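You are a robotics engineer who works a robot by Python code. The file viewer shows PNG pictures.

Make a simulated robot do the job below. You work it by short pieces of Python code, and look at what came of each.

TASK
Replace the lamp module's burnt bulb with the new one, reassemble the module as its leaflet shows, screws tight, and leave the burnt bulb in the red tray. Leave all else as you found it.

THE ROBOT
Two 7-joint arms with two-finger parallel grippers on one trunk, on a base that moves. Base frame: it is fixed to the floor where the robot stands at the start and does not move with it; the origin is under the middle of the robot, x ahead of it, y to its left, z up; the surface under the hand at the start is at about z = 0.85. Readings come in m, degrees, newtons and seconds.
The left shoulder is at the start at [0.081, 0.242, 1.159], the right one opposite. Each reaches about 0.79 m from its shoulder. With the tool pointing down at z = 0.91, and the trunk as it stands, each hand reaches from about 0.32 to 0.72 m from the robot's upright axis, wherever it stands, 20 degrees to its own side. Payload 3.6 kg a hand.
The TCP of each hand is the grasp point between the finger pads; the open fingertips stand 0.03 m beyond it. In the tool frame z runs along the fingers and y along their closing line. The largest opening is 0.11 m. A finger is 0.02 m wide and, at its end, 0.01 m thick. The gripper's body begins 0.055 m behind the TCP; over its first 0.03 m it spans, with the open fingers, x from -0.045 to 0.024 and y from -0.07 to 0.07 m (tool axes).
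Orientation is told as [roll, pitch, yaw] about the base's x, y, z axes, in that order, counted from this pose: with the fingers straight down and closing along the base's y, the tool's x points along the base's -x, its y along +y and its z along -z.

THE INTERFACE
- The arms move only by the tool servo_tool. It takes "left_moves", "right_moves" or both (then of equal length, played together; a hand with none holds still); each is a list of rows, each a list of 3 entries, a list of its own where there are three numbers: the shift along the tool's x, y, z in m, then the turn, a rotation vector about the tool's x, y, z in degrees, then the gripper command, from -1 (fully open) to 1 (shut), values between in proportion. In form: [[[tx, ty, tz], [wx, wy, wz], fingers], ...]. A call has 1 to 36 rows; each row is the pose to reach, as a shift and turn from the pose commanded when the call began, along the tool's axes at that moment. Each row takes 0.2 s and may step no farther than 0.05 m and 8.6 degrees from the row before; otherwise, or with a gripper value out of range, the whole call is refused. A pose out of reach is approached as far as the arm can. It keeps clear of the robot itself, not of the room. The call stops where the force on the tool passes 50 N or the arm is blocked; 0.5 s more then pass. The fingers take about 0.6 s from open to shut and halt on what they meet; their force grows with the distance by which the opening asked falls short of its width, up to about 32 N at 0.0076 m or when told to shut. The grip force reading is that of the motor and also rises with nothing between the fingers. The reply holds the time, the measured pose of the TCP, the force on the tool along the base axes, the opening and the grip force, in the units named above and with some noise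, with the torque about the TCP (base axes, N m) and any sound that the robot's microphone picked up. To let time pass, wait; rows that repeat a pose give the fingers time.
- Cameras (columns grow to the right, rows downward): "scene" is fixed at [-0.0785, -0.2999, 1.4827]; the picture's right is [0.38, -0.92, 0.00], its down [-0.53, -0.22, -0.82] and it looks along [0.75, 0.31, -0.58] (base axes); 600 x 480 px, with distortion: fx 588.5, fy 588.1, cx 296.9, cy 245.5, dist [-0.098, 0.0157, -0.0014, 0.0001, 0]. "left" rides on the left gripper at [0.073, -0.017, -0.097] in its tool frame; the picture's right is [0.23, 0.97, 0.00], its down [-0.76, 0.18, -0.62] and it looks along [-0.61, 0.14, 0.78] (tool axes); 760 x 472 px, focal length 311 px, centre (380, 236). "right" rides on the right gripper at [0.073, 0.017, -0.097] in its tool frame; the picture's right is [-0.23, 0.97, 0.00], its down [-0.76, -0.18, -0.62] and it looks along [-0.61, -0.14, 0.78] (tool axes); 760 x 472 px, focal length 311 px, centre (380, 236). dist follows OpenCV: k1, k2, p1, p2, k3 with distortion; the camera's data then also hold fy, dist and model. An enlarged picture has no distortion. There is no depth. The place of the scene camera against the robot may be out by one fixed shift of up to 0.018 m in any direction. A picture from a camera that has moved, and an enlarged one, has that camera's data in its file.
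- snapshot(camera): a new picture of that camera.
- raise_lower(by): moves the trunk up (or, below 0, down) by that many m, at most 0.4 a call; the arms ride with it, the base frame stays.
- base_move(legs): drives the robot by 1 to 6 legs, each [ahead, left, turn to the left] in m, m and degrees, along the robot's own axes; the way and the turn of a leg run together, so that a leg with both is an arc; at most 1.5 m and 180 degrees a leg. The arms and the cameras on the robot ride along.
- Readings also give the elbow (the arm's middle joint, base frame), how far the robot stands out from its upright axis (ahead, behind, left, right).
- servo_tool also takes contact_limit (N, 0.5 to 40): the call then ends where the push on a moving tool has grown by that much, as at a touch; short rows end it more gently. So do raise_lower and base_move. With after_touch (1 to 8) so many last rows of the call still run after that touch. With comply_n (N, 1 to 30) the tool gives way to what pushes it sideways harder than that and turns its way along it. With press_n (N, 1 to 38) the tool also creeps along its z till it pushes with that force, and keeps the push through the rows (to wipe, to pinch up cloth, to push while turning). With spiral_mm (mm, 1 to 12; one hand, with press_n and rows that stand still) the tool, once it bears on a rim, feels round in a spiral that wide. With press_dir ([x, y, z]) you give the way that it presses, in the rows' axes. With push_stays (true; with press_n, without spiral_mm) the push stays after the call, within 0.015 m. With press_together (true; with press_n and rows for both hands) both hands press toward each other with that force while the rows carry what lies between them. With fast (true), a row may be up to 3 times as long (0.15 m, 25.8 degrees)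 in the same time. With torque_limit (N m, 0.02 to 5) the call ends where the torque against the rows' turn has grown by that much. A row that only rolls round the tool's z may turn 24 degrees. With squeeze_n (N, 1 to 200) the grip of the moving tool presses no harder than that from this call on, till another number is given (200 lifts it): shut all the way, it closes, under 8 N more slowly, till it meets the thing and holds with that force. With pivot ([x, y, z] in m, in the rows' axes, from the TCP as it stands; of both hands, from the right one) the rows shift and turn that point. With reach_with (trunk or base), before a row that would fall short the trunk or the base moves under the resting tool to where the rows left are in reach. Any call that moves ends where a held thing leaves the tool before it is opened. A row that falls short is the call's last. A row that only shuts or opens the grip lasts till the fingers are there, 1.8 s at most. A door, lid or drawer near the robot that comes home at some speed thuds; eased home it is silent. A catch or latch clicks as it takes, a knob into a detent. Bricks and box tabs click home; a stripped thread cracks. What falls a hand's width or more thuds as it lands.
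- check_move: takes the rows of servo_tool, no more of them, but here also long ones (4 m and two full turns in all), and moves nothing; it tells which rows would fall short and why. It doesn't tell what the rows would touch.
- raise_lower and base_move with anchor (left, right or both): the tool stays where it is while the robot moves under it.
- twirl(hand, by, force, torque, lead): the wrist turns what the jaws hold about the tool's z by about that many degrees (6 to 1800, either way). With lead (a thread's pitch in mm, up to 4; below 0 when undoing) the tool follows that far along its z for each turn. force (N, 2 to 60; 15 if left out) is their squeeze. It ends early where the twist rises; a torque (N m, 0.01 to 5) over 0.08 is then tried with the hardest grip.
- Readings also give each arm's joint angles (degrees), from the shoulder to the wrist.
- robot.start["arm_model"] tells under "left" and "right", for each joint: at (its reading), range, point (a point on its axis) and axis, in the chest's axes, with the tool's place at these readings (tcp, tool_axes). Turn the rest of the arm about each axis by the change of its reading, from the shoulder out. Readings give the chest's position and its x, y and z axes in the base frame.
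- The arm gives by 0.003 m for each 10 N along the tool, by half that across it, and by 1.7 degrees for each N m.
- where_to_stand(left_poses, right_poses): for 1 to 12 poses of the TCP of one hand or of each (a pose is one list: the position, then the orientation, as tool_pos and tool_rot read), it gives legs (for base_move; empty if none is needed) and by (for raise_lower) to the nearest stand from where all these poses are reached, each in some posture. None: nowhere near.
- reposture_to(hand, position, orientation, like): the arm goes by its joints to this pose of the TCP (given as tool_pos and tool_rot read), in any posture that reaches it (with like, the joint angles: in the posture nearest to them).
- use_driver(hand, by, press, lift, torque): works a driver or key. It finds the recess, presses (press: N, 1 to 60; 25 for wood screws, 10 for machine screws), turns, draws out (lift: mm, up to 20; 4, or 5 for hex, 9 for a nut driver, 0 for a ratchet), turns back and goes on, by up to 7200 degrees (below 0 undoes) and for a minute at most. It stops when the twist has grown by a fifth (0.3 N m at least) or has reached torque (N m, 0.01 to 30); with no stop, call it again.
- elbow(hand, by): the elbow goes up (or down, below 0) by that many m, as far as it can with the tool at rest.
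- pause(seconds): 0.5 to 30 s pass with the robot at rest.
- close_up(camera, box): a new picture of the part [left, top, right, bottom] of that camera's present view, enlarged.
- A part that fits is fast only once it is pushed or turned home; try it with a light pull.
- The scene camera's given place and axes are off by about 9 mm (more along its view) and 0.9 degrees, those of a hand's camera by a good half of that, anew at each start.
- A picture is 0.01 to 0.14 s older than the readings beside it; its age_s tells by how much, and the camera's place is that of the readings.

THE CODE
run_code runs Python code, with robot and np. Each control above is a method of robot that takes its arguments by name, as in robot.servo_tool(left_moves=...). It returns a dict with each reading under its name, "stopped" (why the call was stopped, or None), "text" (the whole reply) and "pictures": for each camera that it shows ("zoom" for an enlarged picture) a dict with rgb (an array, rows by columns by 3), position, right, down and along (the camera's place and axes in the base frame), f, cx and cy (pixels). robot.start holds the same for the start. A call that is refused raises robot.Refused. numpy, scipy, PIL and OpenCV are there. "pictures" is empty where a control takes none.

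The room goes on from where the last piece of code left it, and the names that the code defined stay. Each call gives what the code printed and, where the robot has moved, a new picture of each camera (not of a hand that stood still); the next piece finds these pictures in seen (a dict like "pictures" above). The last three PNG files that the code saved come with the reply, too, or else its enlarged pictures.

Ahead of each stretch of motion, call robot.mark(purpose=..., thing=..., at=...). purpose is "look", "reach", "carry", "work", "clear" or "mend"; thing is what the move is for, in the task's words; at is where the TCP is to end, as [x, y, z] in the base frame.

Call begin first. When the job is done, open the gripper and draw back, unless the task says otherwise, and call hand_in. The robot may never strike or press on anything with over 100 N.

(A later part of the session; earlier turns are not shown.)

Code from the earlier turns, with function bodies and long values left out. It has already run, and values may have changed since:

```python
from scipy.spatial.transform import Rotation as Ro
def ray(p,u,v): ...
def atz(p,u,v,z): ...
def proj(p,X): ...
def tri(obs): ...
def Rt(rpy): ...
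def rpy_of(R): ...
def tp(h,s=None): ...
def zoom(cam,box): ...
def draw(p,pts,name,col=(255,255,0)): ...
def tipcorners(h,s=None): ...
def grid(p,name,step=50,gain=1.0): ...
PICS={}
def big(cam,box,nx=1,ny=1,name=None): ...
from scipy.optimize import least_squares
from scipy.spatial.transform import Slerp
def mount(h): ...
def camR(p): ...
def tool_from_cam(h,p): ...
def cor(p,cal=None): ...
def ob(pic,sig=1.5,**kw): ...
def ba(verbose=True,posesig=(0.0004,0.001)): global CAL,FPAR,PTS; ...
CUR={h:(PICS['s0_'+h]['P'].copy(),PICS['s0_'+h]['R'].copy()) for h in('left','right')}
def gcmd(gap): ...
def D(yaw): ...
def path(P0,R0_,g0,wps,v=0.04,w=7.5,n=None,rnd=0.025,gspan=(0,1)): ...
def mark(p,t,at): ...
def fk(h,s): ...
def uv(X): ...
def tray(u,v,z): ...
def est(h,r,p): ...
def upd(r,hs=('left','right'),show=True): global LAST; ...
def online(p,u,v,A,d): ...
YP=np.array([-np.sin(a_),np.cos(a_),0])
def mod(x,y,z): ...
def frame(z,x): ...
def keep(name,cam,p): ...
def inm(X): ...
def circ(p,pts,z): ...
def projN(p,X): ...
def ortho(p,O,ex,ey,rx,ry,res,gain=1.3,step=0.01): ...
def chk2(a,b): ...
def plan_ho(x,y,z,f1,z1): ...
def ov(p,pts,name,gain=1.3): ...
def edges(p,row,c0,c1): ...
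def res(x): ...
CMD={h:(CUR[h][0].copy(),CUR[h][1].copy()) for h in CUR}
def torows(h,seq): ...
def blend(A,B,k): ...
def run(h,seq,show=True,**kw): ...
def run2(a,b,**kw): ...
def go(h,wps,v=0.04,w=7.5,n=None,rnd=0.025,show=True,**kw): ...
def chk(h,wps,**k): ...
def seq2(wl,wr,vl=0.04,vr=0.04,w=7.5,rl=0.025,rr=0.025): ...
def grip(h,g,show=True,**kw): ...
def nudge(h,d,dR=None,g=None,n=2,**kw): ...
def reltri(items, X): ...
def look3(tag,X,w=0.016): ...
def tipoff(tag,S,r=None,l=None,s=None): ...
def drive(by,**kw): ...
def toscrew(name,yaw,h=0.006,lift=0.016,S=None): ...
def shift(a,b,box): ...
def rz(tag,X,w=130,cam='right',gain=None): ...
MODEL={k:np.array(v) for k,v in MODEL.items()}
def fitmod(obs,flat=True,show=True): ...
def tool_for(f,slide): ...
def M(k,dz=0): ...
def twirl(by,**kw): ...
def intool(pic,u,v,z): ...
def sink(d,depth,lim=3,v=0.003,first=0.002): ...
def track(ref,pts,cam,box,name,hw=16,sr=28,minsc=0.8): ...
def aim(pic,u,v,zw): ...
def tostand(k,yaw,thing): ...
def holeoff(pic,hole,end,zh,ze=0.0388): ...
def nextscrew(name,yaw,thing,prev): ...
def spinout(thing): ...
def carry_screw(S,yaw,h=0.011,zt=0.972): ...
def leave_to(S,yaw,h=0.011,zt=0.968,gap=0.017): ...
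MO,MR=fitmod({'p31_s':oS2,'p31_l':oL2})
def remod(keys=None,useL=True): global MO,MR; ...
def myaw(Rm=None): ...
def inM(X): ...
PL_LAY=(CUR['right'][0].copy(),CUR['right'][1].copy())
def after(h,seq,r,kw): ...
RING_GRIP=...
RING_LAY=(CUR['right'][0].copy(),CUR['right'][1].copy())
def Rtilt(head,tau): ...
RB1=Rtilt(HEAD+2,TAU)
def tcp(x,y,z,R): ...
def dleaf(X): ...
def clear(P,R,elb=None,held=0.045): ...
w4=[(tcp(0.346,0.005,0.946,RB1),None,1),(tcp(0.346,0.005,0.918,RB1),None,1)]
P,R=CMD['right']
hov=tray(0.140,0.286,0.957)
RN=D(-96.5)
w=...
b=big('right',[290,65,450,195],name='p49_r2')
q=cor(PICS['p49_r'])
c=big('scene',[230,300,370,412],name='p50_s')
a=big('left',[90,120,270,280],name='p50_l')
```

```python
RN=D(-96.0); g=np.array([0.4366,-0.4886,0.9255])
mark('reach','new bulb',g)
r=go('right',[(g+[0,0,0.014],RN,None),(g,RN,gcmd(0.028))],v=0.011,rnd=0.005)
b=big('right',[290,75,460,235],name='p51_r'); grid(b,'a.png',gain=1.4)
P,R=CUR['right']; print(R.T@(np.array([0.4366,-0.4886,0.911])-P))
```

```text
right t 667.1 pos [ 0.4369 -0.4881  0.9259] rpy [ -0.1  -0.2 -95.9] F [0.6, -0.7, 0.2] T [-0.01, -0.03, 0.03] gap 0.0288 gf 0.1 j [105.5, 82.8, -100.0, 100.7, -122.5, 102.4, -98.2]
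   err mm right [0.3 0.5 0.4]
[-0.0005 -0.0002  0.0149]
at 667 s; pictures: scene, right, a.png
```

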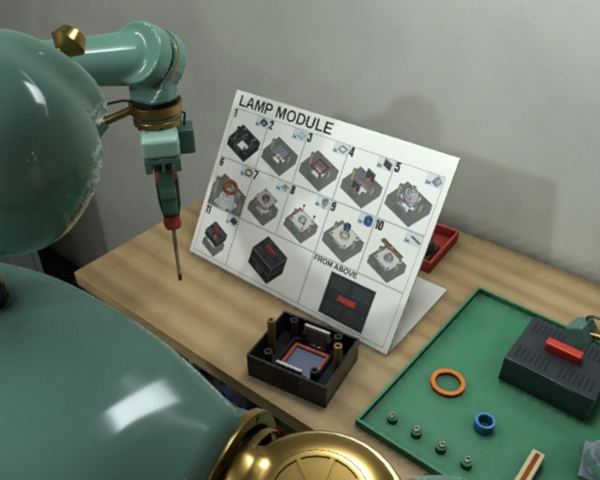

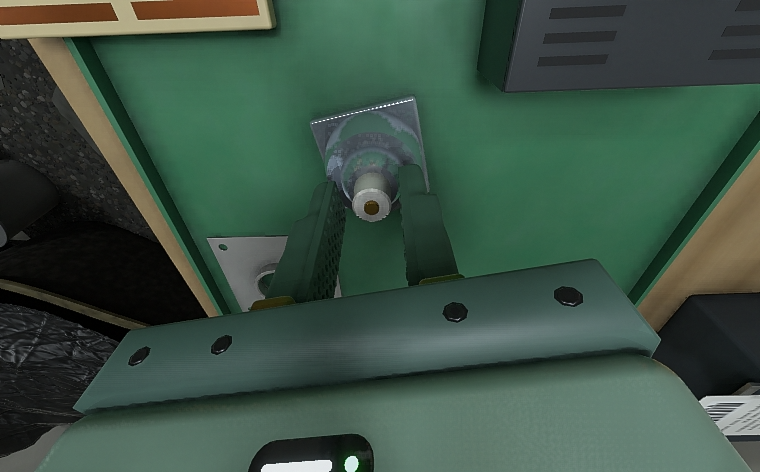

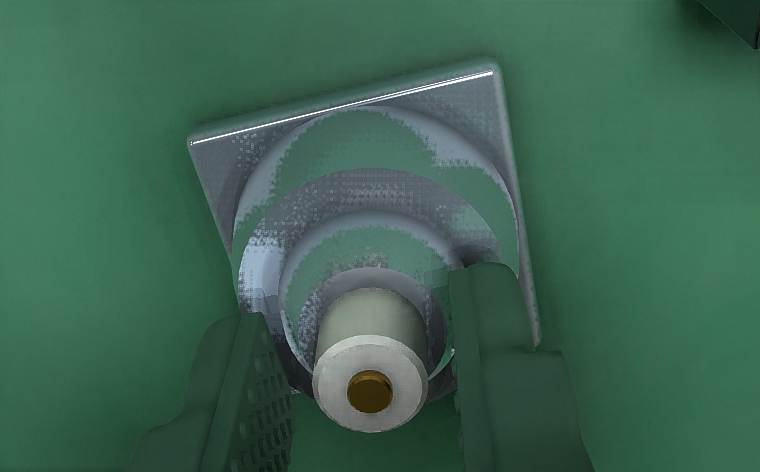

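```python
mark('work','new bulb',CUR['right'][0])
r=grip('right',1.0,squeeze_n=20)
NEW_GRIP=(CUR['right'][0].copy(),CUR['right'][1].copy())
b=big('right',[290,75,460,235],name='p52_r')
if 0.014<r['right_finger_gap']<0.02:
    P=CMD['right'][0].copy(); RM_=D(myaw()-90); hov=MO.copy(); hov[2]=0.978
    w=[(P+[0,0,0.075],None,None),(MO*[1,1,0]+[0,0,1.008]-0.01*YP,RM_,None),(hov,RM_,None)]
    c=chk('right',w,v=0.035); print(c)
    if c.startswith('every'):
        mark('carry','new bulb',hov-[0,0,0.044]); r=go('right',w,v=0.035,rnd=0.02)
        b=big('right',[250,20,500,220],name='p53_r'); grid(b,'b.png',gain=1.7)
        c=big('scene',[250,300,350,380],name='p53_s'); grid(c,'c.png',gain=1.6)
```

```text
right t 667.9 pos [ 0.4365 -0.4876  0.9264] rpy [ -0.2  -0.3 -95.9] F [1.1, -0.1, 1.4] T [-0.02, 0.01, -0.02] gap 0.0171 gf 17.4 j [105.5, 82.8, -99.9, 100.7, -122.5, 102.5, -98.1]
every row is in reach
right t 671.5 pos [ 0.4622 -0.0786  0.979 ] rpy [  0.3  -0.2 -96.6] F [0.5, 0.6, -1.2] T [0.01, -0.01, -0.02] gap 0.0171 gf 18.2 j [104.6, 26.5, -89.9, 105.7, -122.5, 110.9, -40.3]
   err mm right [ 0.9 -0.4  1. ]
at 671 s; pictures: scene, right, b.png, c.png
```

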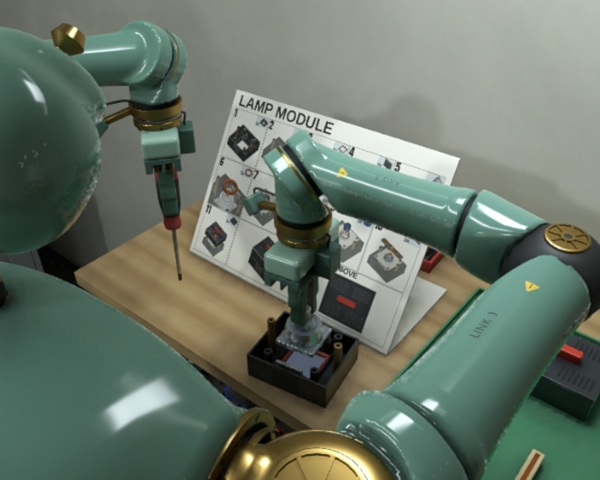

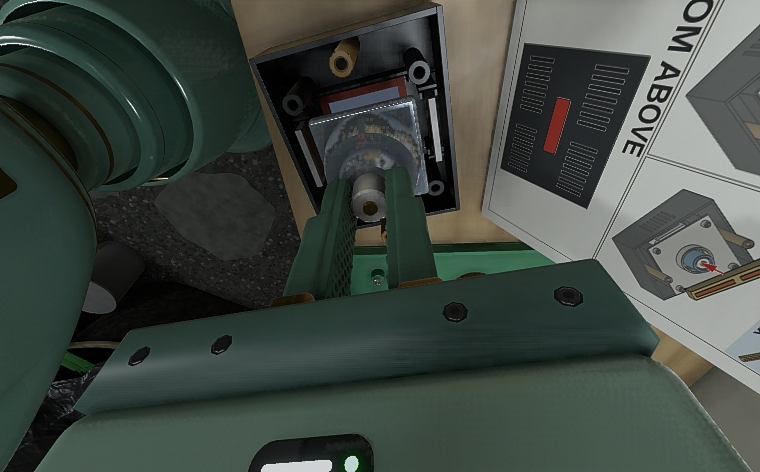

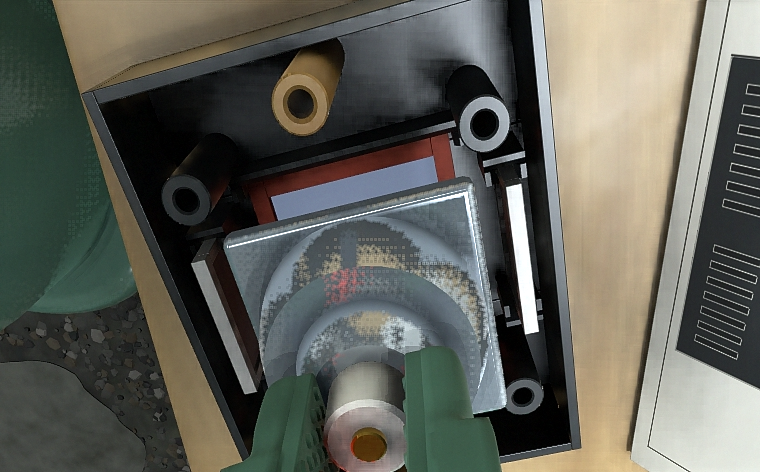

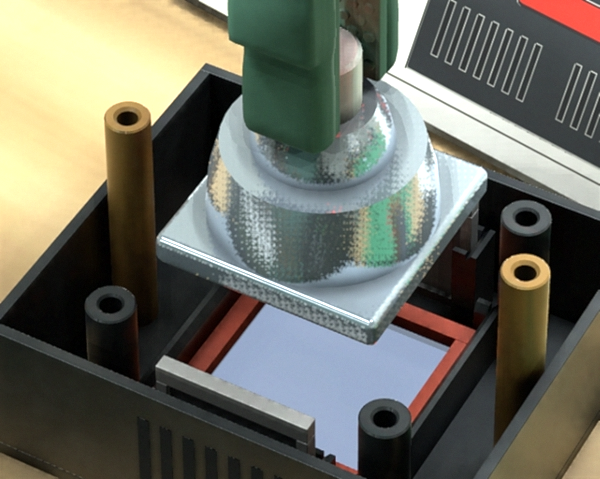

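```python
def fitsq(pic,corners,z,half=0.029,Rm=None,O=None):
    Rm=MR if Rm is None else Rm; O=MO if O is None else O
    X=np.array([Rm.T@(atz(cor(PICS[pic]),*p,z)-O) for p in corners.values()])[:,:2]
    m=np.array([[-1 if k[0]=='F' else 1,1 if k[1]=='L' else -1] for k in corners])*half
    A=np.zeros((2*len(m),4)); A[0::2]=np.c_[m[:,0],-m[:,1],np.ones(len(m)),np.zeros(len(m))]; A[1::2]=np.c_[m[:,1],m[:,0],np.zeros(len(m)),np.ones(len(m))]
    s=np.linalg.lstsq(A,X.ravel(),rcond=None)[0]; print(pic,'centre mm',(s[2:]*1e3).round(2),'turn',np.degrees(np.arctan2(s[1],s[0])).round(2),'half',(np.hypot(*s[:2])*half*1e3).round(2)); return s[2:],np.arctan2(s[1],s[0])
O2,R2=fitmod({'p53_r':dict(post_L=(300,103),r_FL=(82,92),r_BR=(581,448),o_FL=(186,200),o_BL=(484,124),o_BR=(524,396))})
zf=0.859+CUR['right'][0][2]-NEW_GRIP[0][2]; print(zf)
fitsq('p53_r',dict(FL=(221,241),BL=(474,186),BR=(507,409)),zf,Rm=R2,O=O2)
O3,R3=fitmod({'p53_s':dict(post_L=(127,117),post_R=(525,271),o_FL=(111,303),o_FR=(384,417),o_BR=(525,216),r_BL=(205,64))})
fitsq('p53_s',dict(FL=(156,238),FR=(373,328),BR=(488,170)),zf,Rm=R3,O=O3)
P,R=CUR['right']; print('tcp in module',R2.T@(P-O2))
q=cor(PICS['p45_s'])
for z in (0.861,0.863): print('gasket',[(R3.T@(atz(q,u,v,z)-O3)).round(4) for u,v in[(275,250),(476,331)]])
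print('wall top',[(R3.T@(atz(q,281,221,z)-O3)).round(4) for z in(0.868,0.871)])
```

```text
module [-0.0034 -0.0039  0.85  ] turn [0.   0.   9.16] rms mm 0.2
0.911620089494051
p53_r centre mm [ 1.45 -0.88] turn -0.82 half 28.98
module [-0.0041 -0.003   0.85  ] turn [0.  0.  9.2] rms mm 0.25
p53_s centre mm [3.79 1.3 ] turn -0.34 half 28.64
tcp in module [0.0014 0.0012 0.129 ]
gasket [array([0.0289, 0.029 , 0.011 ]), array([ 0.0285, -0.0275,  0.011 ])]
gasket [array([0.0272, 0.028 , 0.013 ]), array([ 0.0268, -0.0283,  0.013 ])]
wall top [array([0.0324, 0.0291, 0.018 ]), array([0.0298, 0.0276, 0.021 ])]
at 671 s; pictures: none, as the robot has not moved
```

```python
e=CUR['right'][0]-CMD['right'][0]; e[2]=0
d=R2@np.array([-0.0017,-0.0001,0])+0.6*e
Pc,Rc=CMD['right']; Rn=D(rpy_of(Rc)[2]+0.6)
r=run('right',path(Pc,Rc,1.0,[(Pc+d+[0,0,-0.006],Rn,None),(Pc+d+[0,0,-0.029],Rn,None)],v=0.006,rnd=0.002),contact_limit=3)
b=big('right',[250,20,500,220],name='p54_r'); grid(b,'b.png',gain=1.7)
c=big('scene',[250,300,350,380],name='p54_s'); grid(c,'c.png',gain=1.6)
a=big('left',[100,150,226,260],name='p54_l'); grid(a,'a.png',gain=1.8)
```

```text
right t 673.2 pos [ 0.4615 -0.0795  0.9488] rpy [  0.2  -0.2 -96. ] F [-0.5, 0.1, -0.6] T [-0.01, -0.02, 0.03] gap 0.0171 gf 16.7 j [101.4, 26.9, -91.5, 106.2, -124.5, 107.9, -39.1]
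   err mm right [ 1.2 -1.1 -0.5]
at 673 s; pictures: scene, right, b.png, c.png, a.png
```

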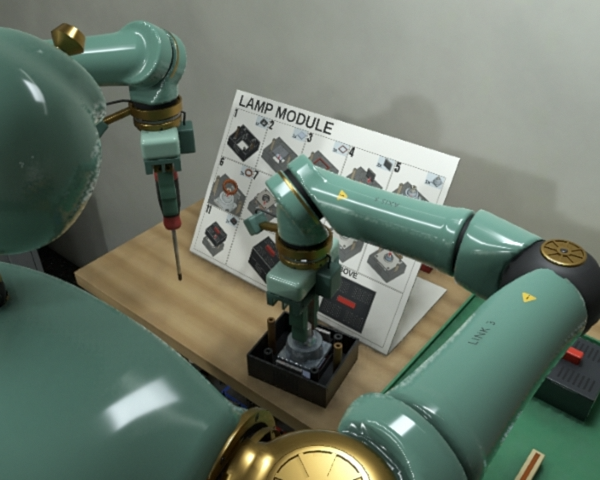

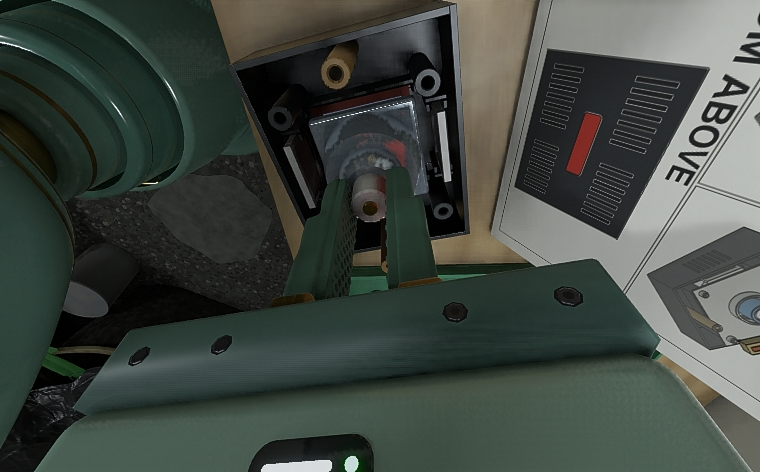

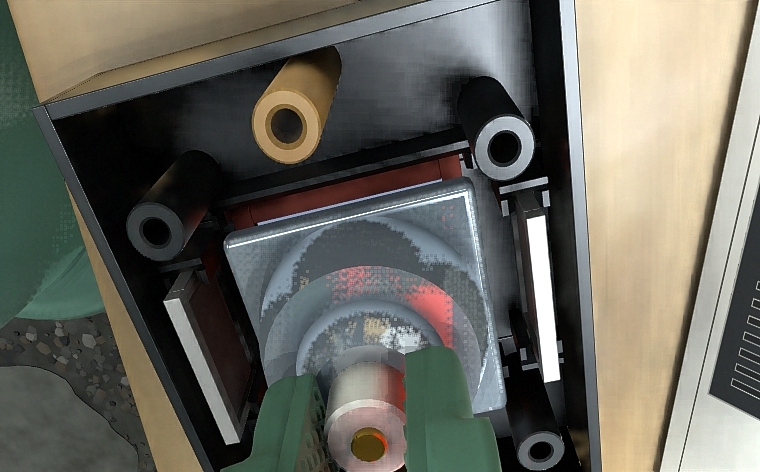

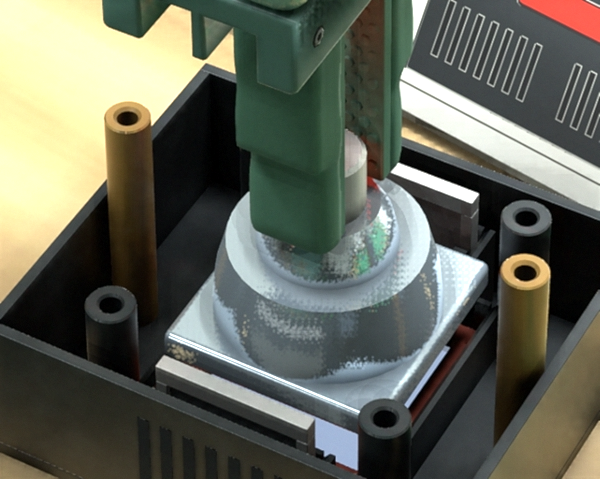

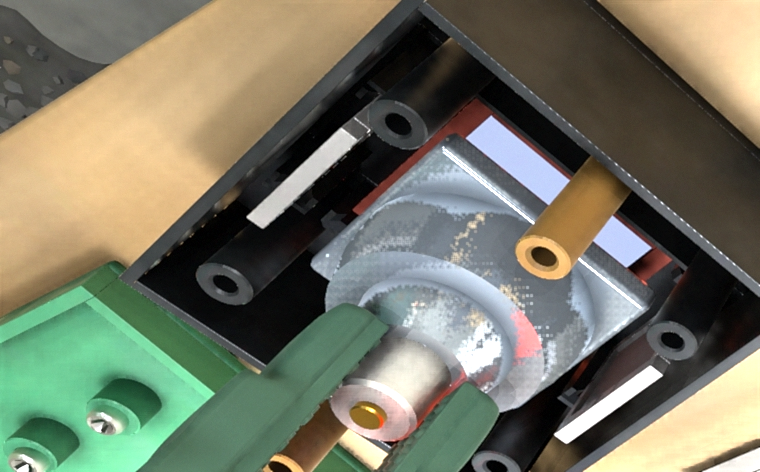

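```python
O2,R2=fitmod({'p54_r':dict(post_L=(286,126),r_FL=(33,109),o_FL=(155,232),o_BL=(504,148),o_BR=(541,451))})
zf=0.861+CUR['right'][0][2]-NEW_GRIP[0][2]; print(zf)
c1,t1=fitsq('p54_r',dict(FL=(221,241),BL=(474,186),BR=(507,409)),zf,Rm=R2,O=O2)
c2,t2=fitsq('p54_s',dict(FL=(164,334),BR=(488,261)),zf,Rm=R3,O=O3)
O4,R4=fitmod({'p54_l':dict(post_L=(543,258),o_FL=(396,124),o_FR=(224,285),o_BL=(672,341),r_FR=(121,281))})
c3,t3=fitsq('p54_l',dict(FL=(444,143),FR=(310,264),BL=(647,310)),zf,Rm=R4,O=O4)
P,R=CUR['right']; print('tcp in module',R2.T@(P-O2))
```

```text
module [-0.0035 -0.0031  0.85  ] turn [0.   0.   9.32] rms mm 0.25
0.8834323908909657
p54_r centre mm [ 0.97 -1.64] turn -0.41 half 28.63
p54_s centre mm [ 2.06 -0.74] turn 0.82 half 28.52
module [-0.0024 -0.0027  0.85  ] turn [0.   0.   9.43] rms mm 0.27
p54_l centre mm [ 1.05 -1.64] turn -0.86 half 28.34
tcp in module [ 0.0007 -0.0005  0.0988]
at 673 s; pictures: none, as the robot has not moved
```

```python
e=CUR['right'][0]-CMD['right'][0]; e[2]=0
d=R2@np.array([-0.0010,0.0014,0])+0.7*e; print(d,e)
Pc,Rc=CMD['right']; Rn=D(rpy_of(Rc)[2]+0.3)
mark('work','new bulb',Pc+d-[0,0,0.015])
r=run('right',path(Pc,Rc,1.0,[(Pc+d+[0,0,-0.002],Rn,None),(Pc+d+[0,0,-0.020],Rn,None)],v=0.0025,rnd=0.0005),contact_limit=4)
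print('bulb rise since pick',CUR['right'][0][2]-NEW_GRIP[0][2])
b=big('right',[250,20,500,220],name='p55_r'); grid(b,'b.png',gain=1.7)
c=big('scene',[250,300,350,380],name='p55_s'); grid(c,'c.png',gain=1.6)
a=big('left',[100,150,226,260],name='p55_l'); grid(a,'a.png',gain=1.8)
```

```text
[-0.0004  0.0011  0.    ] [ 0.0007 -0.0006  0.    ]
right t 675.6 pos [ 0.4605 -0.078   0.9344] rpy [ -0.1   0.3 -95.5] F [-0.8, 0.9, -1.9] T [0.01, 0.03, 0.01] gap 0.0171 gf 17.2 j [99.6, 26.8, -92.1, 106.0, -125.2, 106.1, -39.0]
STOPPED: stopped in row 9 (right hand): the force on the tool changed by as much as was asked; the commanded pose now lies on the row's line, as far along as the tool got
  >> ["stopped in row 9 (right hand): the force on the tool changed by as much as was asked; the commanded pose now lies on the row's line, as far along as the tool got"]
bulb rise since pick 0.00800894303499089
at 676 s; pictures: scene, right, b.png, c.png, a.png
```

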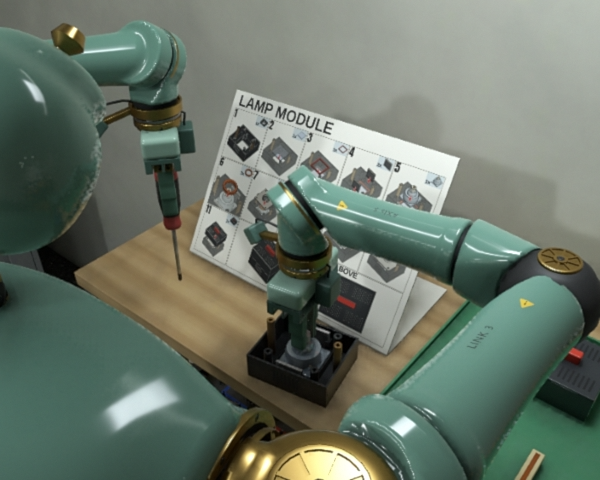

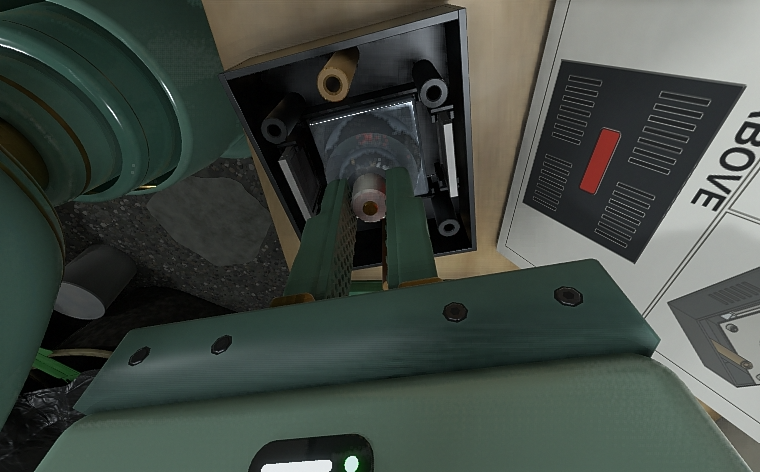

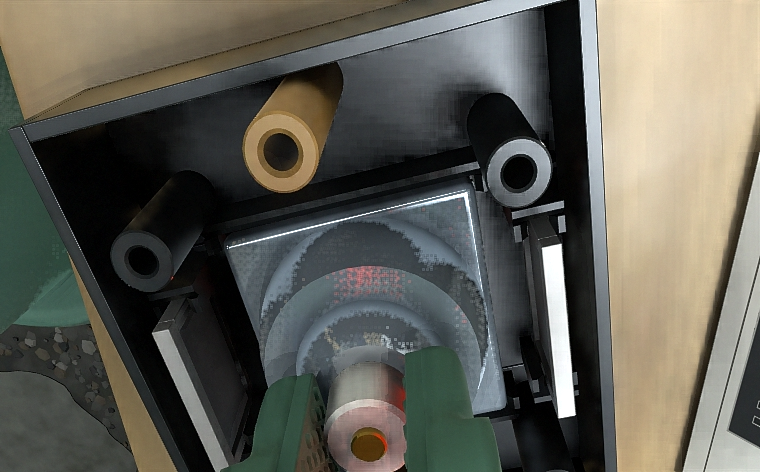

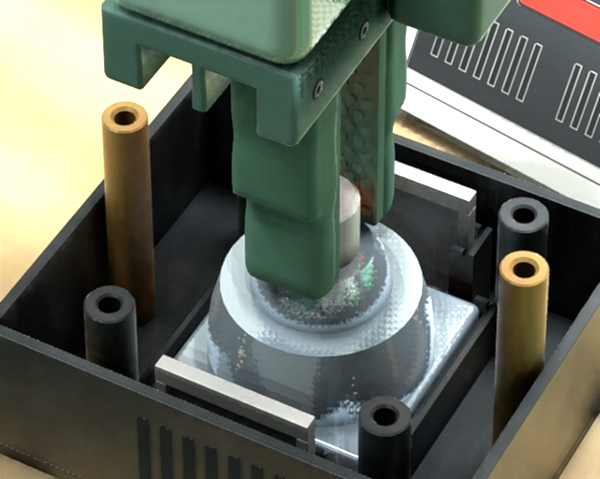

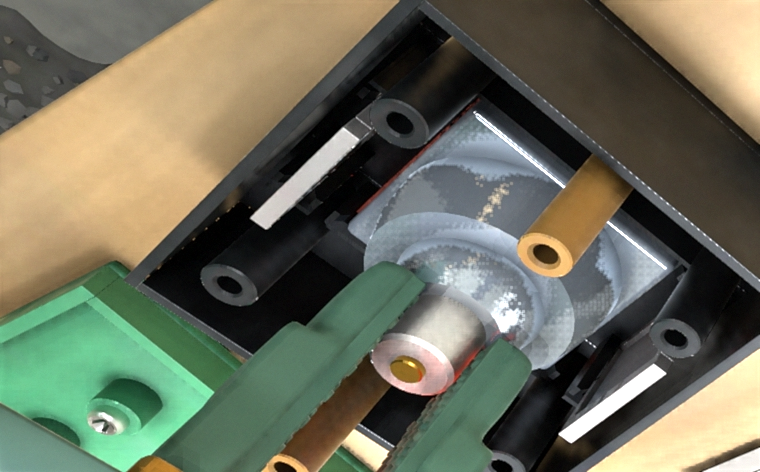

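```python
P=CUR['right'][0].copy()
mark('clear','new bulb',P+[0,0,0.04]); grip('right',gcmd(0.034),show=False)
cc,rr=circ(cor(PICS['p41_r']),[(277,313),(468,313),(372,226),(374,392),(305,251),(441,368)],0.8615); print(cc,rr,RING_LAY[0])
RC=cc.copy(); hov=np.array([cc[0],cc[1],0.905]); RP=D(-96.5)
w=[(P+[0,0,0.036],None,gcmd(0.034)),(mod(0.02,-0.06,0.97),None,gcmd(0.034)),(hov+[0,0,0.035],RP,gcmd(0.06)),(hov,RP,gcmd(0.06))]
mark('reach','orange ring',hov-[0,0,0.018]); r=go('right',w,v=0.035,rnd=0.02)
b=big('right',[250,60,500,260],name='p56_r'); grid(b,'b.png',gain=1.3)
c=big('scene',[250,300,350,380],name='p56_s'); grid(c,'c.png',gain=1.6)
remod()
```

```text
[ 0.5012 -0.2783  0.8615] 0.023984910098450857 [ 0.5013 -0.2784  0.8876]
right t 678.5 pos [ 0.5033 -0.2777  0.9076] rpy [ -0.1  -0.1 -96.7] F [-0.1, 0.1, 0.2] T [-0.04, 0.0, -0.02] gap 0.0593 gf 0.2 j [99.9, 53.6, -97.2, 102.8, -122.6, 99.2, -64.4]
   err mm right [2.1 0.6 2.6]
module [-0.0031 -0.0018  0.85  ] turn 9.63 n 13 res [0.2 0.3 0.3 0.3 0.3 0.2 0.2 0.1 2.5 0.1 0.3 0.2 0.2]
at 678 s; pictures: scene, right, b.png, c.png
```

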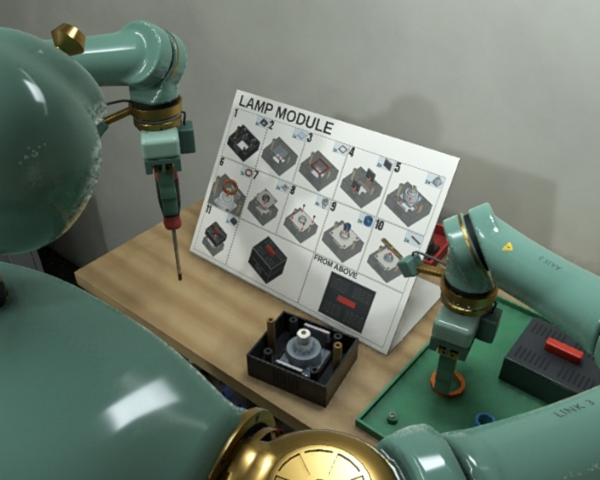

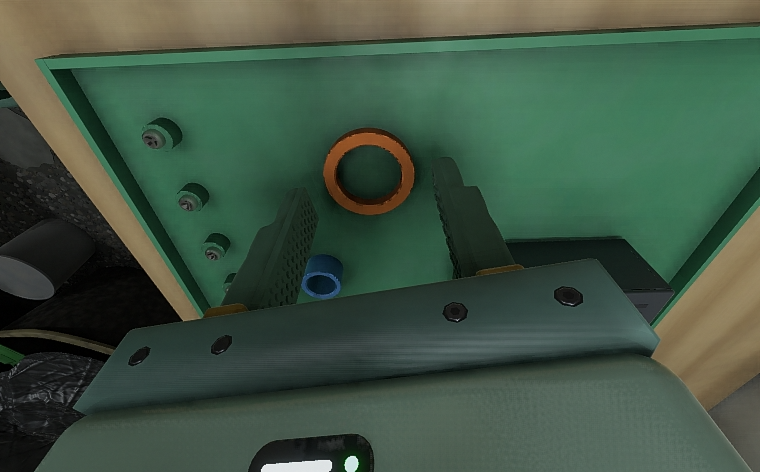

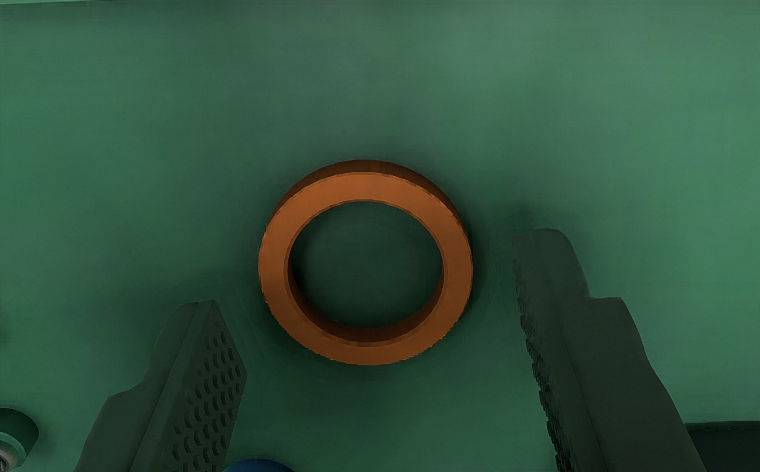

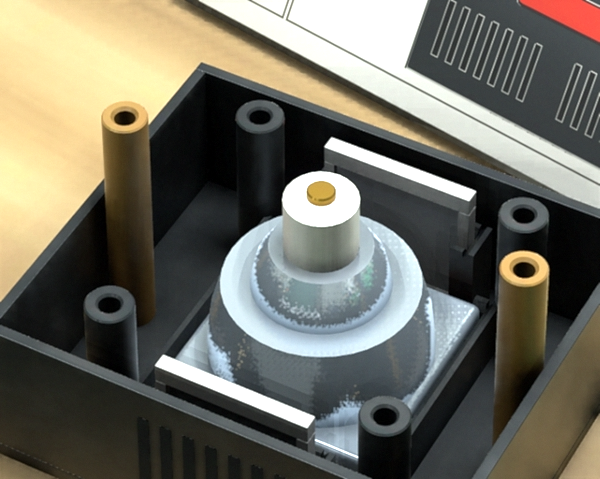

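```python
cc,rr=circ(cor(PICS['p56_r']),[(259,268),(472,268),(365,171),(368,366),(290,198),(443,338)],0.8615); print(cc,rr)
g=np.array([cc[0],cc[1],0.8872])
r=go('right',[(g,RP,gcmd(0.055))],v=0.01)
mark('work','orange ring',g)
r=grip('right',1.0,squeeze_n=10)
RING2=(CUR['right'][0].copy(),CUR['right'][1].copy())
if 0.044<r['right_finger_gap']<0.05:
    P=CMD['right'][0].copy(); hov=MO*[1,1,0]+[0,0,0.96]; RP=D(myaw()-90)
    w=[(P+[0,0,0.06],None,None),(mod(0.02,-0.09,0.975),None,None),(hov+[0,0,0.012],RP,None),(hov,RP,None)]
    mark('carry','orange ring',hov-[0,0,0.037]); r=go('right',w,v=0.035,rnd=0.015)
    b=big('right',[250,40,500,250],name='p57_r'); grid(b,'b.png',gain=1.5)
```

```text
[ 0.5013 -0.2785  0.8615] 0.023919969326679114
right t 679.7 pos [ 0.5013 -0.2791  0.888 ] rpy [ -0.1  -0.  -96.6] F [0.0, 0.1, 1.0] T [0.02, 0.0, 0.02] gap 0.0553 gf 0.1 j [97.4, 53.6, -97.5, 102.5, -123.4, 96.6, -63.3]
   err mm right [-0.  -0.6  0.8]
right t 680.6 pos [ 0.5016 -0.2786  0.8885] rpy [ -0.2  -0.  -96.6] F [0.8, -0.6, -0.5] T [-0.01, 0.02, -0.02] gap 0.0477 gf 8.4 j [97.5, 53.4, -97.5, 102.4, -123.3, 96.8, -63.4]
right t 683.0 pos [ 0.4609 -0.0779  0.9583] rpy [  0.2  -0.4 -95.8] F [-0.1, -0.2, -0.4] T [0.02, 0.03, 0.02] gap 0.0477 gf 7.9 j [103.1, 26.4, -92.0, 106.1, -122.9, 107.9, -39.2]
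   err mm right [-0.7 -0.2 -1.7]
at 683 s; pictures: scene, right, b.png
```

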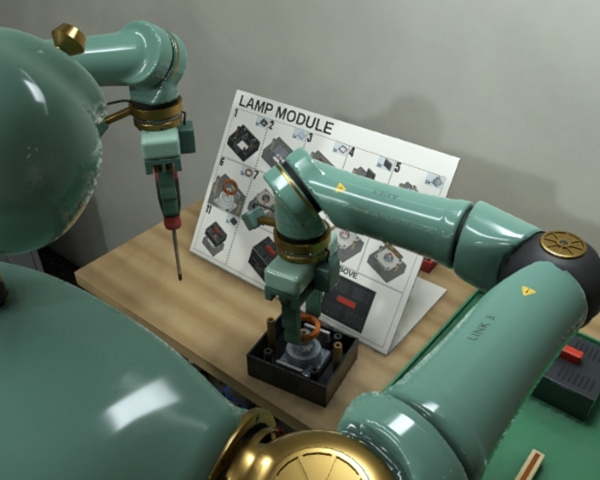

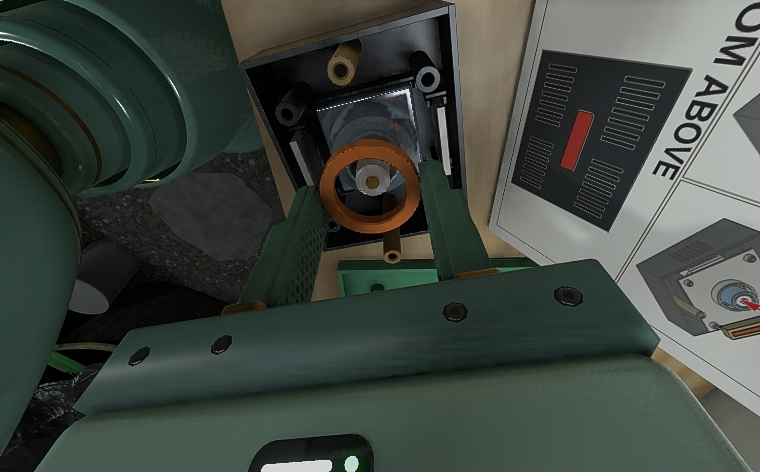

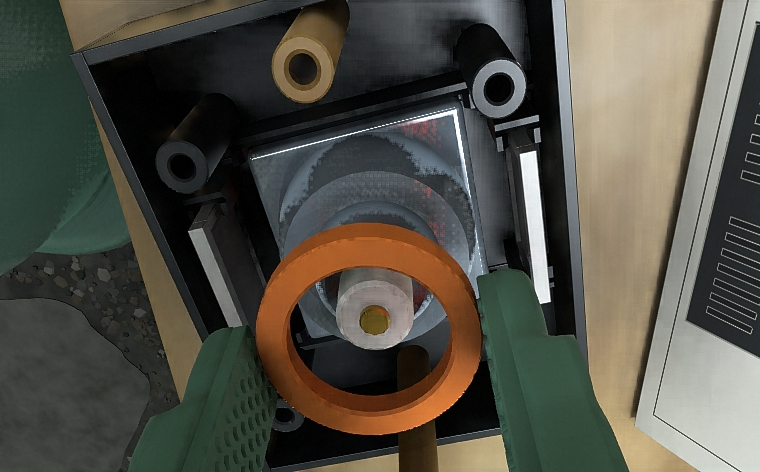

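```python
P,R=CUR['right']; q=cor(PICS['p57_r'])
cc,rr=circ(q,[(256,335),(481,338),(367,237),(370,435),(288,264),(450,406)],P[2]-0.027); B=atz(q,374,321,0.9192); print(cc,rr,B,inM(B))
d=B-cc; d[2]=0; e=P-CMD['right'][0]; e[2]=0; print(d,e)
d=0.8*d+0.7*e
Pc,Rc=CMD['right']
mark('work','orange ring',Pc+d-[0,0,0.036])
r=go('right',[(Pc+d+[0,0,-0.012],RP,None),(np.array([*(Pc+d)[:2],0.934]),RP,None)],v=0.012,rnd=0.004)
r=go('right',[(CMD['right'][0]-[0,0,0.015],RP,None)],v=0.0028,contact_limit=3.5)
print('expected',RING_GRIP[0][2]+RING2[0][2]-RING_LAY[0][2])
b=big('right',[230,30,520,260],name='p58_r'); grid(b,'b.png',gain=1.7)
c=big('scene',[250,310,350,390],name='p58_s'); grid(c,'c.png',gain=1.6)
```

```text
[ 0.4605 -0.0779  0.9313] 0.02396568961561541 [ 0.4611 -0.079   0.9192] [-0.0002 -0.0013  0.0692]
[ 0.0006 -0.0011  0.    ] [-0.0004 -0.0001  0.    ]
right t 684.3 pos [ 0.4607 -0.0795  0.932 ] rpy [ -0.1   0.1 -95.8] F [-0.1, -0.5, 0.0] T [0.0, -0.02, -0.03] gap 0.0477 gf 8.2 j [100.1, 26.9, -93.1, 106.0, -124.6, 105.1, -38.2]
   err mm right [-0.8 -0.8 -2. ]
right t 686.0 pos [ 0.4617 -0.0778  0.9241] rpy [ -0.1   0.1 -95.7] F [0.1, 0.8, -0.2] T [0.01, 0.05, 0.0] gap 0.0477 gf 7.7 j [99.2, 26.6, -93.6, 105.6, -125.1, 104.2, -37.9]
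STOPPED: stopped in row 6 (right hand): the force on the tool changed by as much as was asked; the commanded pose now lies on the row's line, as far along as the tool got
  >> ["stopped in row 6 (right hand): the force on the tool changed by as much as was asked; the commanded pose now lies on the row's line, as far along as the tool got"]
expected 0.9234612239221358
at 686 s; pictures: scene, right, b.png, c.png
```

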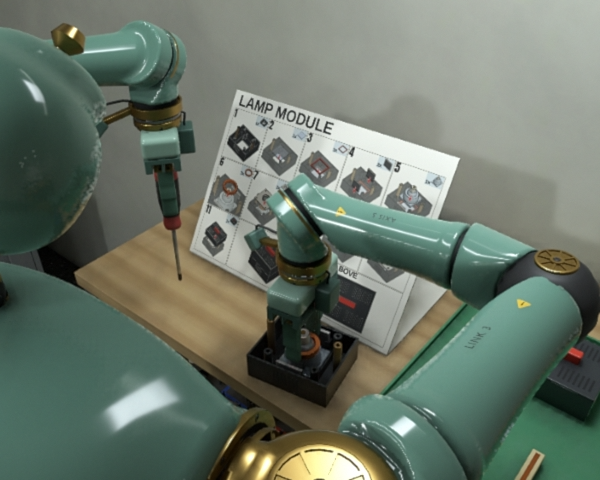

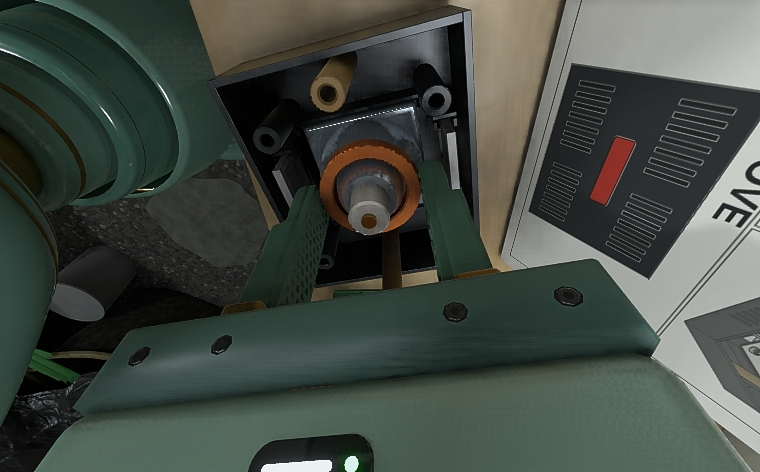

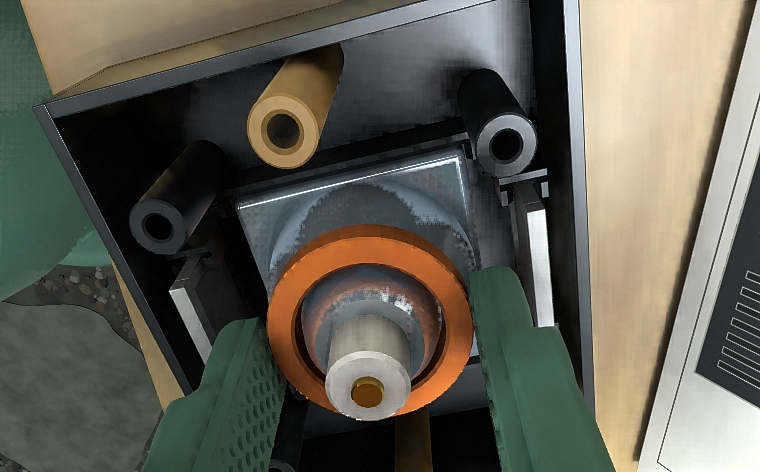

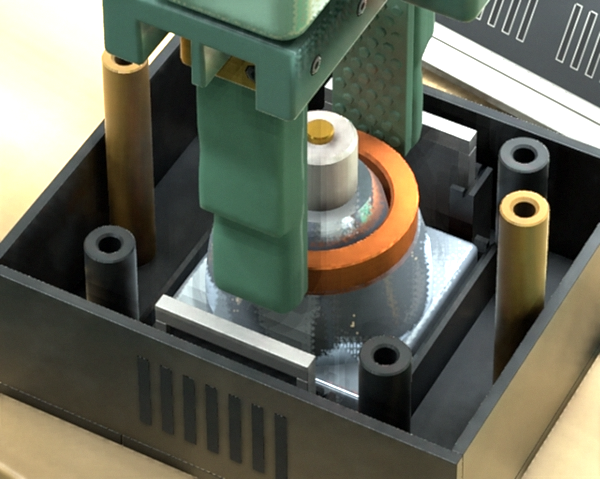

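```python
P=CUR['right'][0].copy()
mark('clear','orange ring',P+[0,0,0.05]); grip('right',gcmd(0.0545),show=False)
hov=PL_LAY[0]+[0,0,0.022]; RPL=D(-107.2)
w=[(P+[0,0,0.048],None,None),(mod(0,-0.08,0.972),None,None),(hov+[0.005,0.03,0.045],RPL,None),(hov,RPL,None)]
c=chk('right',w); print(c)
if c.startswith('every'):
    mark('reach','clamp plate',PL_LAY[0]); r=go('right',w,rnd=0.02)
    b=big('right',[230,30,520,280],name='p59_r'); grid(b,'b.png',gain=1.2)
    c=big('scene',[230,300,370,412],name='p59_s'); grid(c,'c.png',gain=1.8)
    remod()
```

```text
every row is in reach
right t 690.1 pos [ 0.3317 -0.5648  0.9107] rpy [   0.    -0.  -107.6] F [-0.3, 1.0, 0.0] T [0.0, -0.04, 0.02] gap 0.0545 gf 0.1 j [103.0, 103.4, -98.8, 106.5, -123.5, 100.6, -100.4]
   err mm right [-0.9 -0.7  1. ]
module [-0.003  -0.0017  0.85  ] turn 9.62 n 12 res [0.  0.2 0.2 0.1 0.1 0.1 0.1 2.6 0.1 0.2 0.2 0.2]
at 690 s; pictures: scene, right, b.png, c.png
```

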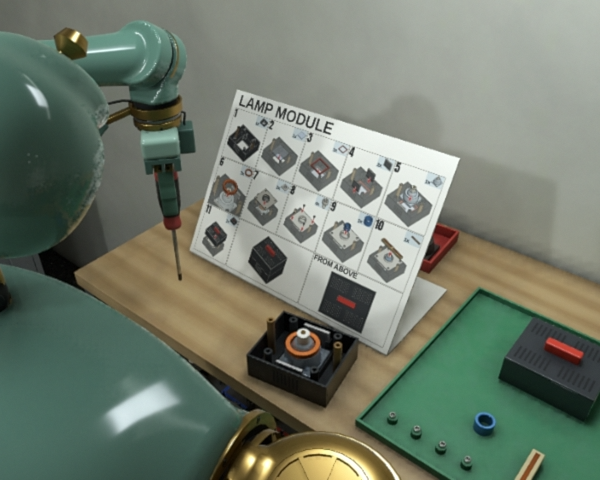

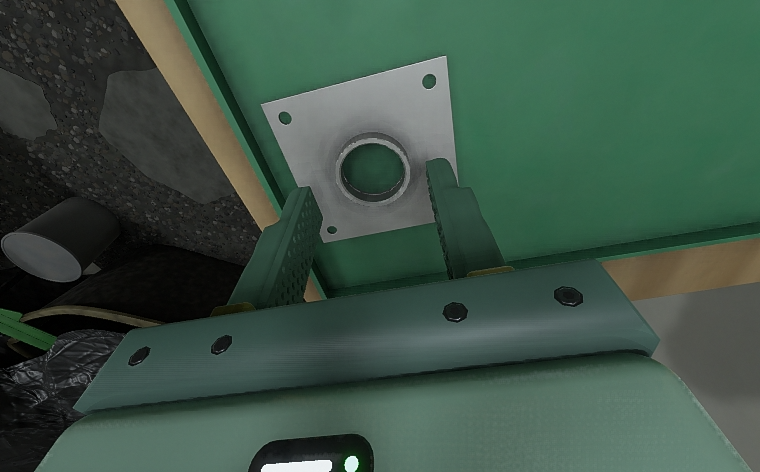

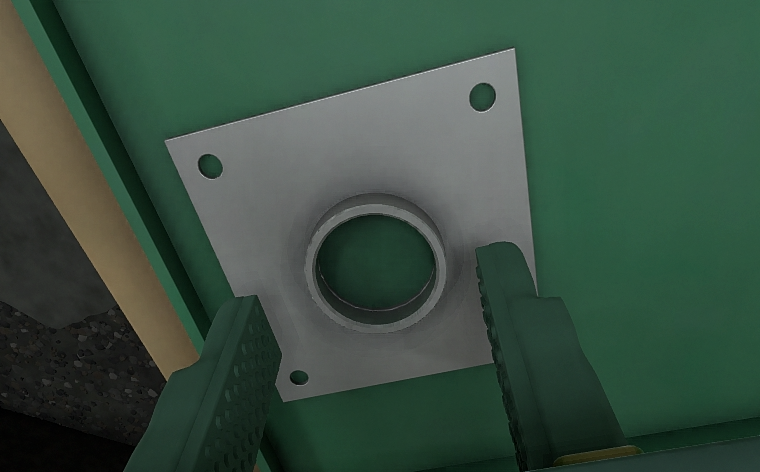

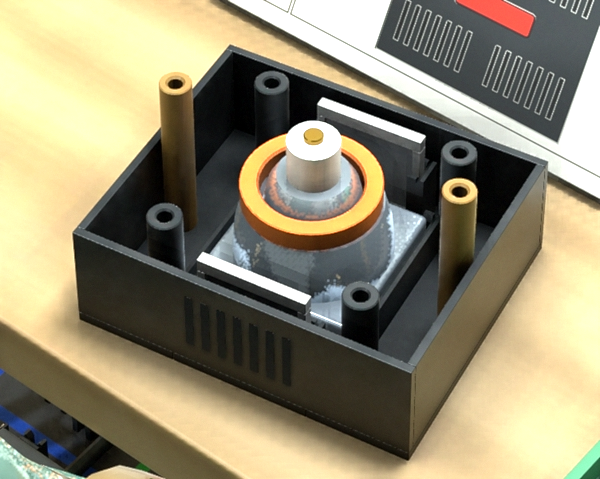

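```python
q=cor(PICS['p59_r']); zp=0.8568
hs=[atz(q,u,v,zp) for u,v in[(209,166),(482,97),(299,377)]]; pc=(hs[1]+hs[2])/2
py=(myaw(np.c_[hs[1]-hs[0],hs[1]-hs[0]])+myaw(np.c_[hs[2]-hs[0],hs[2]-hs[0]])+90)/2; print(pc,py,np.linalg.norm(hs[1]-hs[0]),np.linalg.norm(hs[2]-hs[0]),PL_LAY[0])
g=np.array([pc[0],pc[1],0.8885])
r=go('right',[(g,D(py-90),gcmd(0.048))],v=0.01)
mark('work','clamp plate',g)
r=grip('right',1.0,squeeze_n=15)
PL2=(CUR['right'][0].copy(),CUR['right'][1].copy())
if 0.036<r['right_finger_gap']<0.042:
    P=CMD['right'][0].copy(); hov=MO*[1,1,0]+[0,0,0.961]; RP=D(myaw()-90)
    w=[(P+[0,0,0.085],None,None),(mod(-0.005,-0.06,0.975),RP,None),(hov+[0,0,0.01],RP,None),(hov,RP,None)]
    c=chk('right',w); print(c)
    if c.startswith('every'):
        mark('carry','clamp plate',hov-[0,0,0.03]); r=go('right',w,rnd=0.018)
        b=big('right',[220,0,520,280],name='p60_r'); grid(b,'b.png',gain=1.5)
```

```text
[ 0.3325 -0.5644  0.8568] -17.00572010725096 0.07119770111505509 0.0709985850623625 [ 0.3326 -0.5641  0.8877]
right t 691.4 pos [ 0.3323 -0.5649  0.889 ] rpy [  -0.1    0.  -107.1] F [-0.4, 0.4, -0.4] T [0.0, 0.01, -0.02] gap 0.0483 gf 0.0 j [101.8, 102.5, -101.9, 105.4, -121.8, 95.2, -98.5]
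   err mm right [-0.2 -0.5  0.5]
right t 692.7 pos [ 0.3331 -0.5642  0.8891] rpy [   0.1   -0.5 -107. ] F [-0.2, 0.0, 0.3] T [-0.01, 0.03, 0.0] gap 0.0393 gf 15.6 j [101.6, 102.6, -101.7, 106.0, -122.4, 95.1, -97.9]
every row is in reach
right t 696.5 pos [ 0.4597 -0.0772  0.96  ] rpy [  0.2  -0.3 -96. ] F [0.6, 0.0, -0.9] T [0.02, 0.02, -0.01] gap 0.0393 gf 15.7 j [103.4, 26.4, -91.4, 106.3, -122.9, 108.4, -39.0]
   err mm right [-2.   0.4 -1. ]
at 697 s; pictures: scene, right, b.png
```

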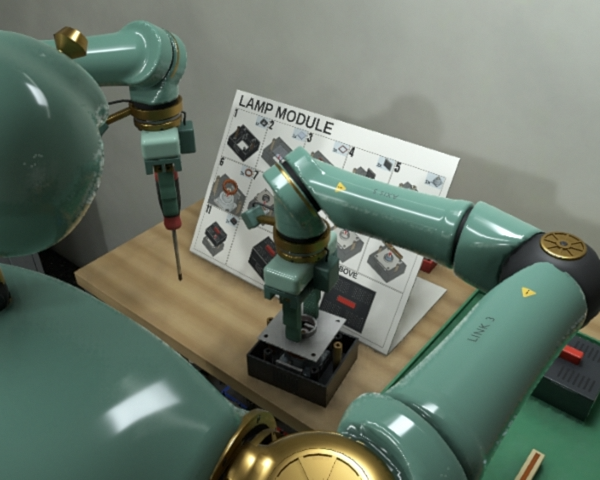

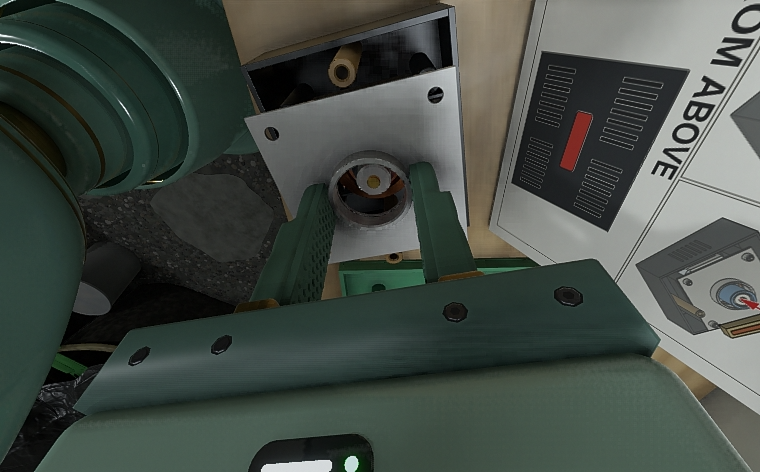

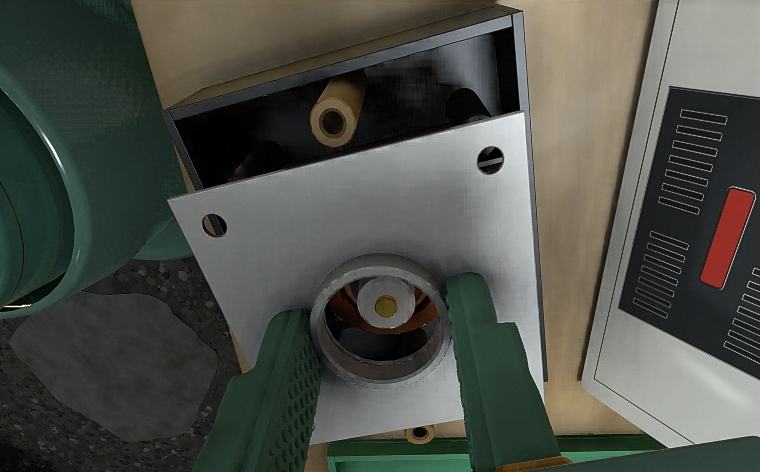

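```python
def fitrel(obs,O,Rm,z0,zs=0.001):
    # pose (x,y,dz,turn) of a part, in the module's frame; obs: {pic:{key:(u,v)}}
    def res(x):
        r=[]
        for pic,d in obs.items():
            q=cor(PICS[pic]); Op,Rp=(O[pic],Rm[pic]) if isinstance(O,dict) else (O,Rm)
            for k,p in d.items():
                X=Op+Rp@(Ro.from_rotvec([0,0,x[3]]).apply(MODEL[k])+x[:3]); r+=list((proj(q,X)-p)*((X-q['position'])@q['along'])/q['f']/0.0002)
        return np.array(r+[(x[2]-z0)/zs])
    s=least_squares(res,[0,0,z0,0],x_scale=0.001); print('part in module mm',(s.x[:3]*1e3).round(2),'turn',np.degrees(s.x[3]).round(2),'rms',(0.2*np.sqrt((s.fun[:-1]**2).mean())).round(2)); return s.x
O2,R2=fitmod({'p60_r':dict(post_L=(332,122),post_R=(420,433),r_FL=(164,112),r_BL=(523,9),bulbtop=(386,307))})
x=fitrel({'p60_r':dict(pl_FL=(167,200),pl_BL=(525,111),h_FL=(214,225),h_BL=(490,160))},O2,R2,0.027)
P,R=CUR['right']; e=P-CMD['right'][0]; e[2]=0; print(e)
d=-R2@np.array([x[0],x[1],0])+0.7*e; print(d)
Pc,Rc=CMD['right']; Rn=D(rpy_of(R)[2]-np.degrees(x[3]))
mark('work','clamp plate',Pc+d-[0,0,0.028])
r=run('right',path(Pc,Rc,1.0,[(Pc+d+[0,0,-0.002],Rn,None),(Pc+d+[0,0,-0.023],Rn,None)],v=0.004,rnd=0.001),contact_limit=3)
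b=big('right',[220,0,520,280],name='p61_r'); grid(b,'b.png',gain=1.5)
```

```text
module [-0.0039 -0.0033  0.85  ] turn [0.   0.   9.72] rms mm 0.41
part in module mm [-0.95  1.22 26.45] turn -0.38 rms 0.18
[-0.0013  0.0003  0.    ]
[-0.0001 -0.0011  0.    ]
right t 698.3 pos [ 0.4601 -0.0784  0.9373] rpy [  0.2  -0.2 -95.4] F [-0.9, -0.1, -0.2] T [-0.01, 0.04, -0.03] gap 0.0393 gf 15.7 j [101.0, 26.7, -92.7, 106.5, -124.5, 106.1, -38.4]
   err mm right [-0.8  0.2 -0.3]
at 698 s; pictures: scene, right, b.png
```

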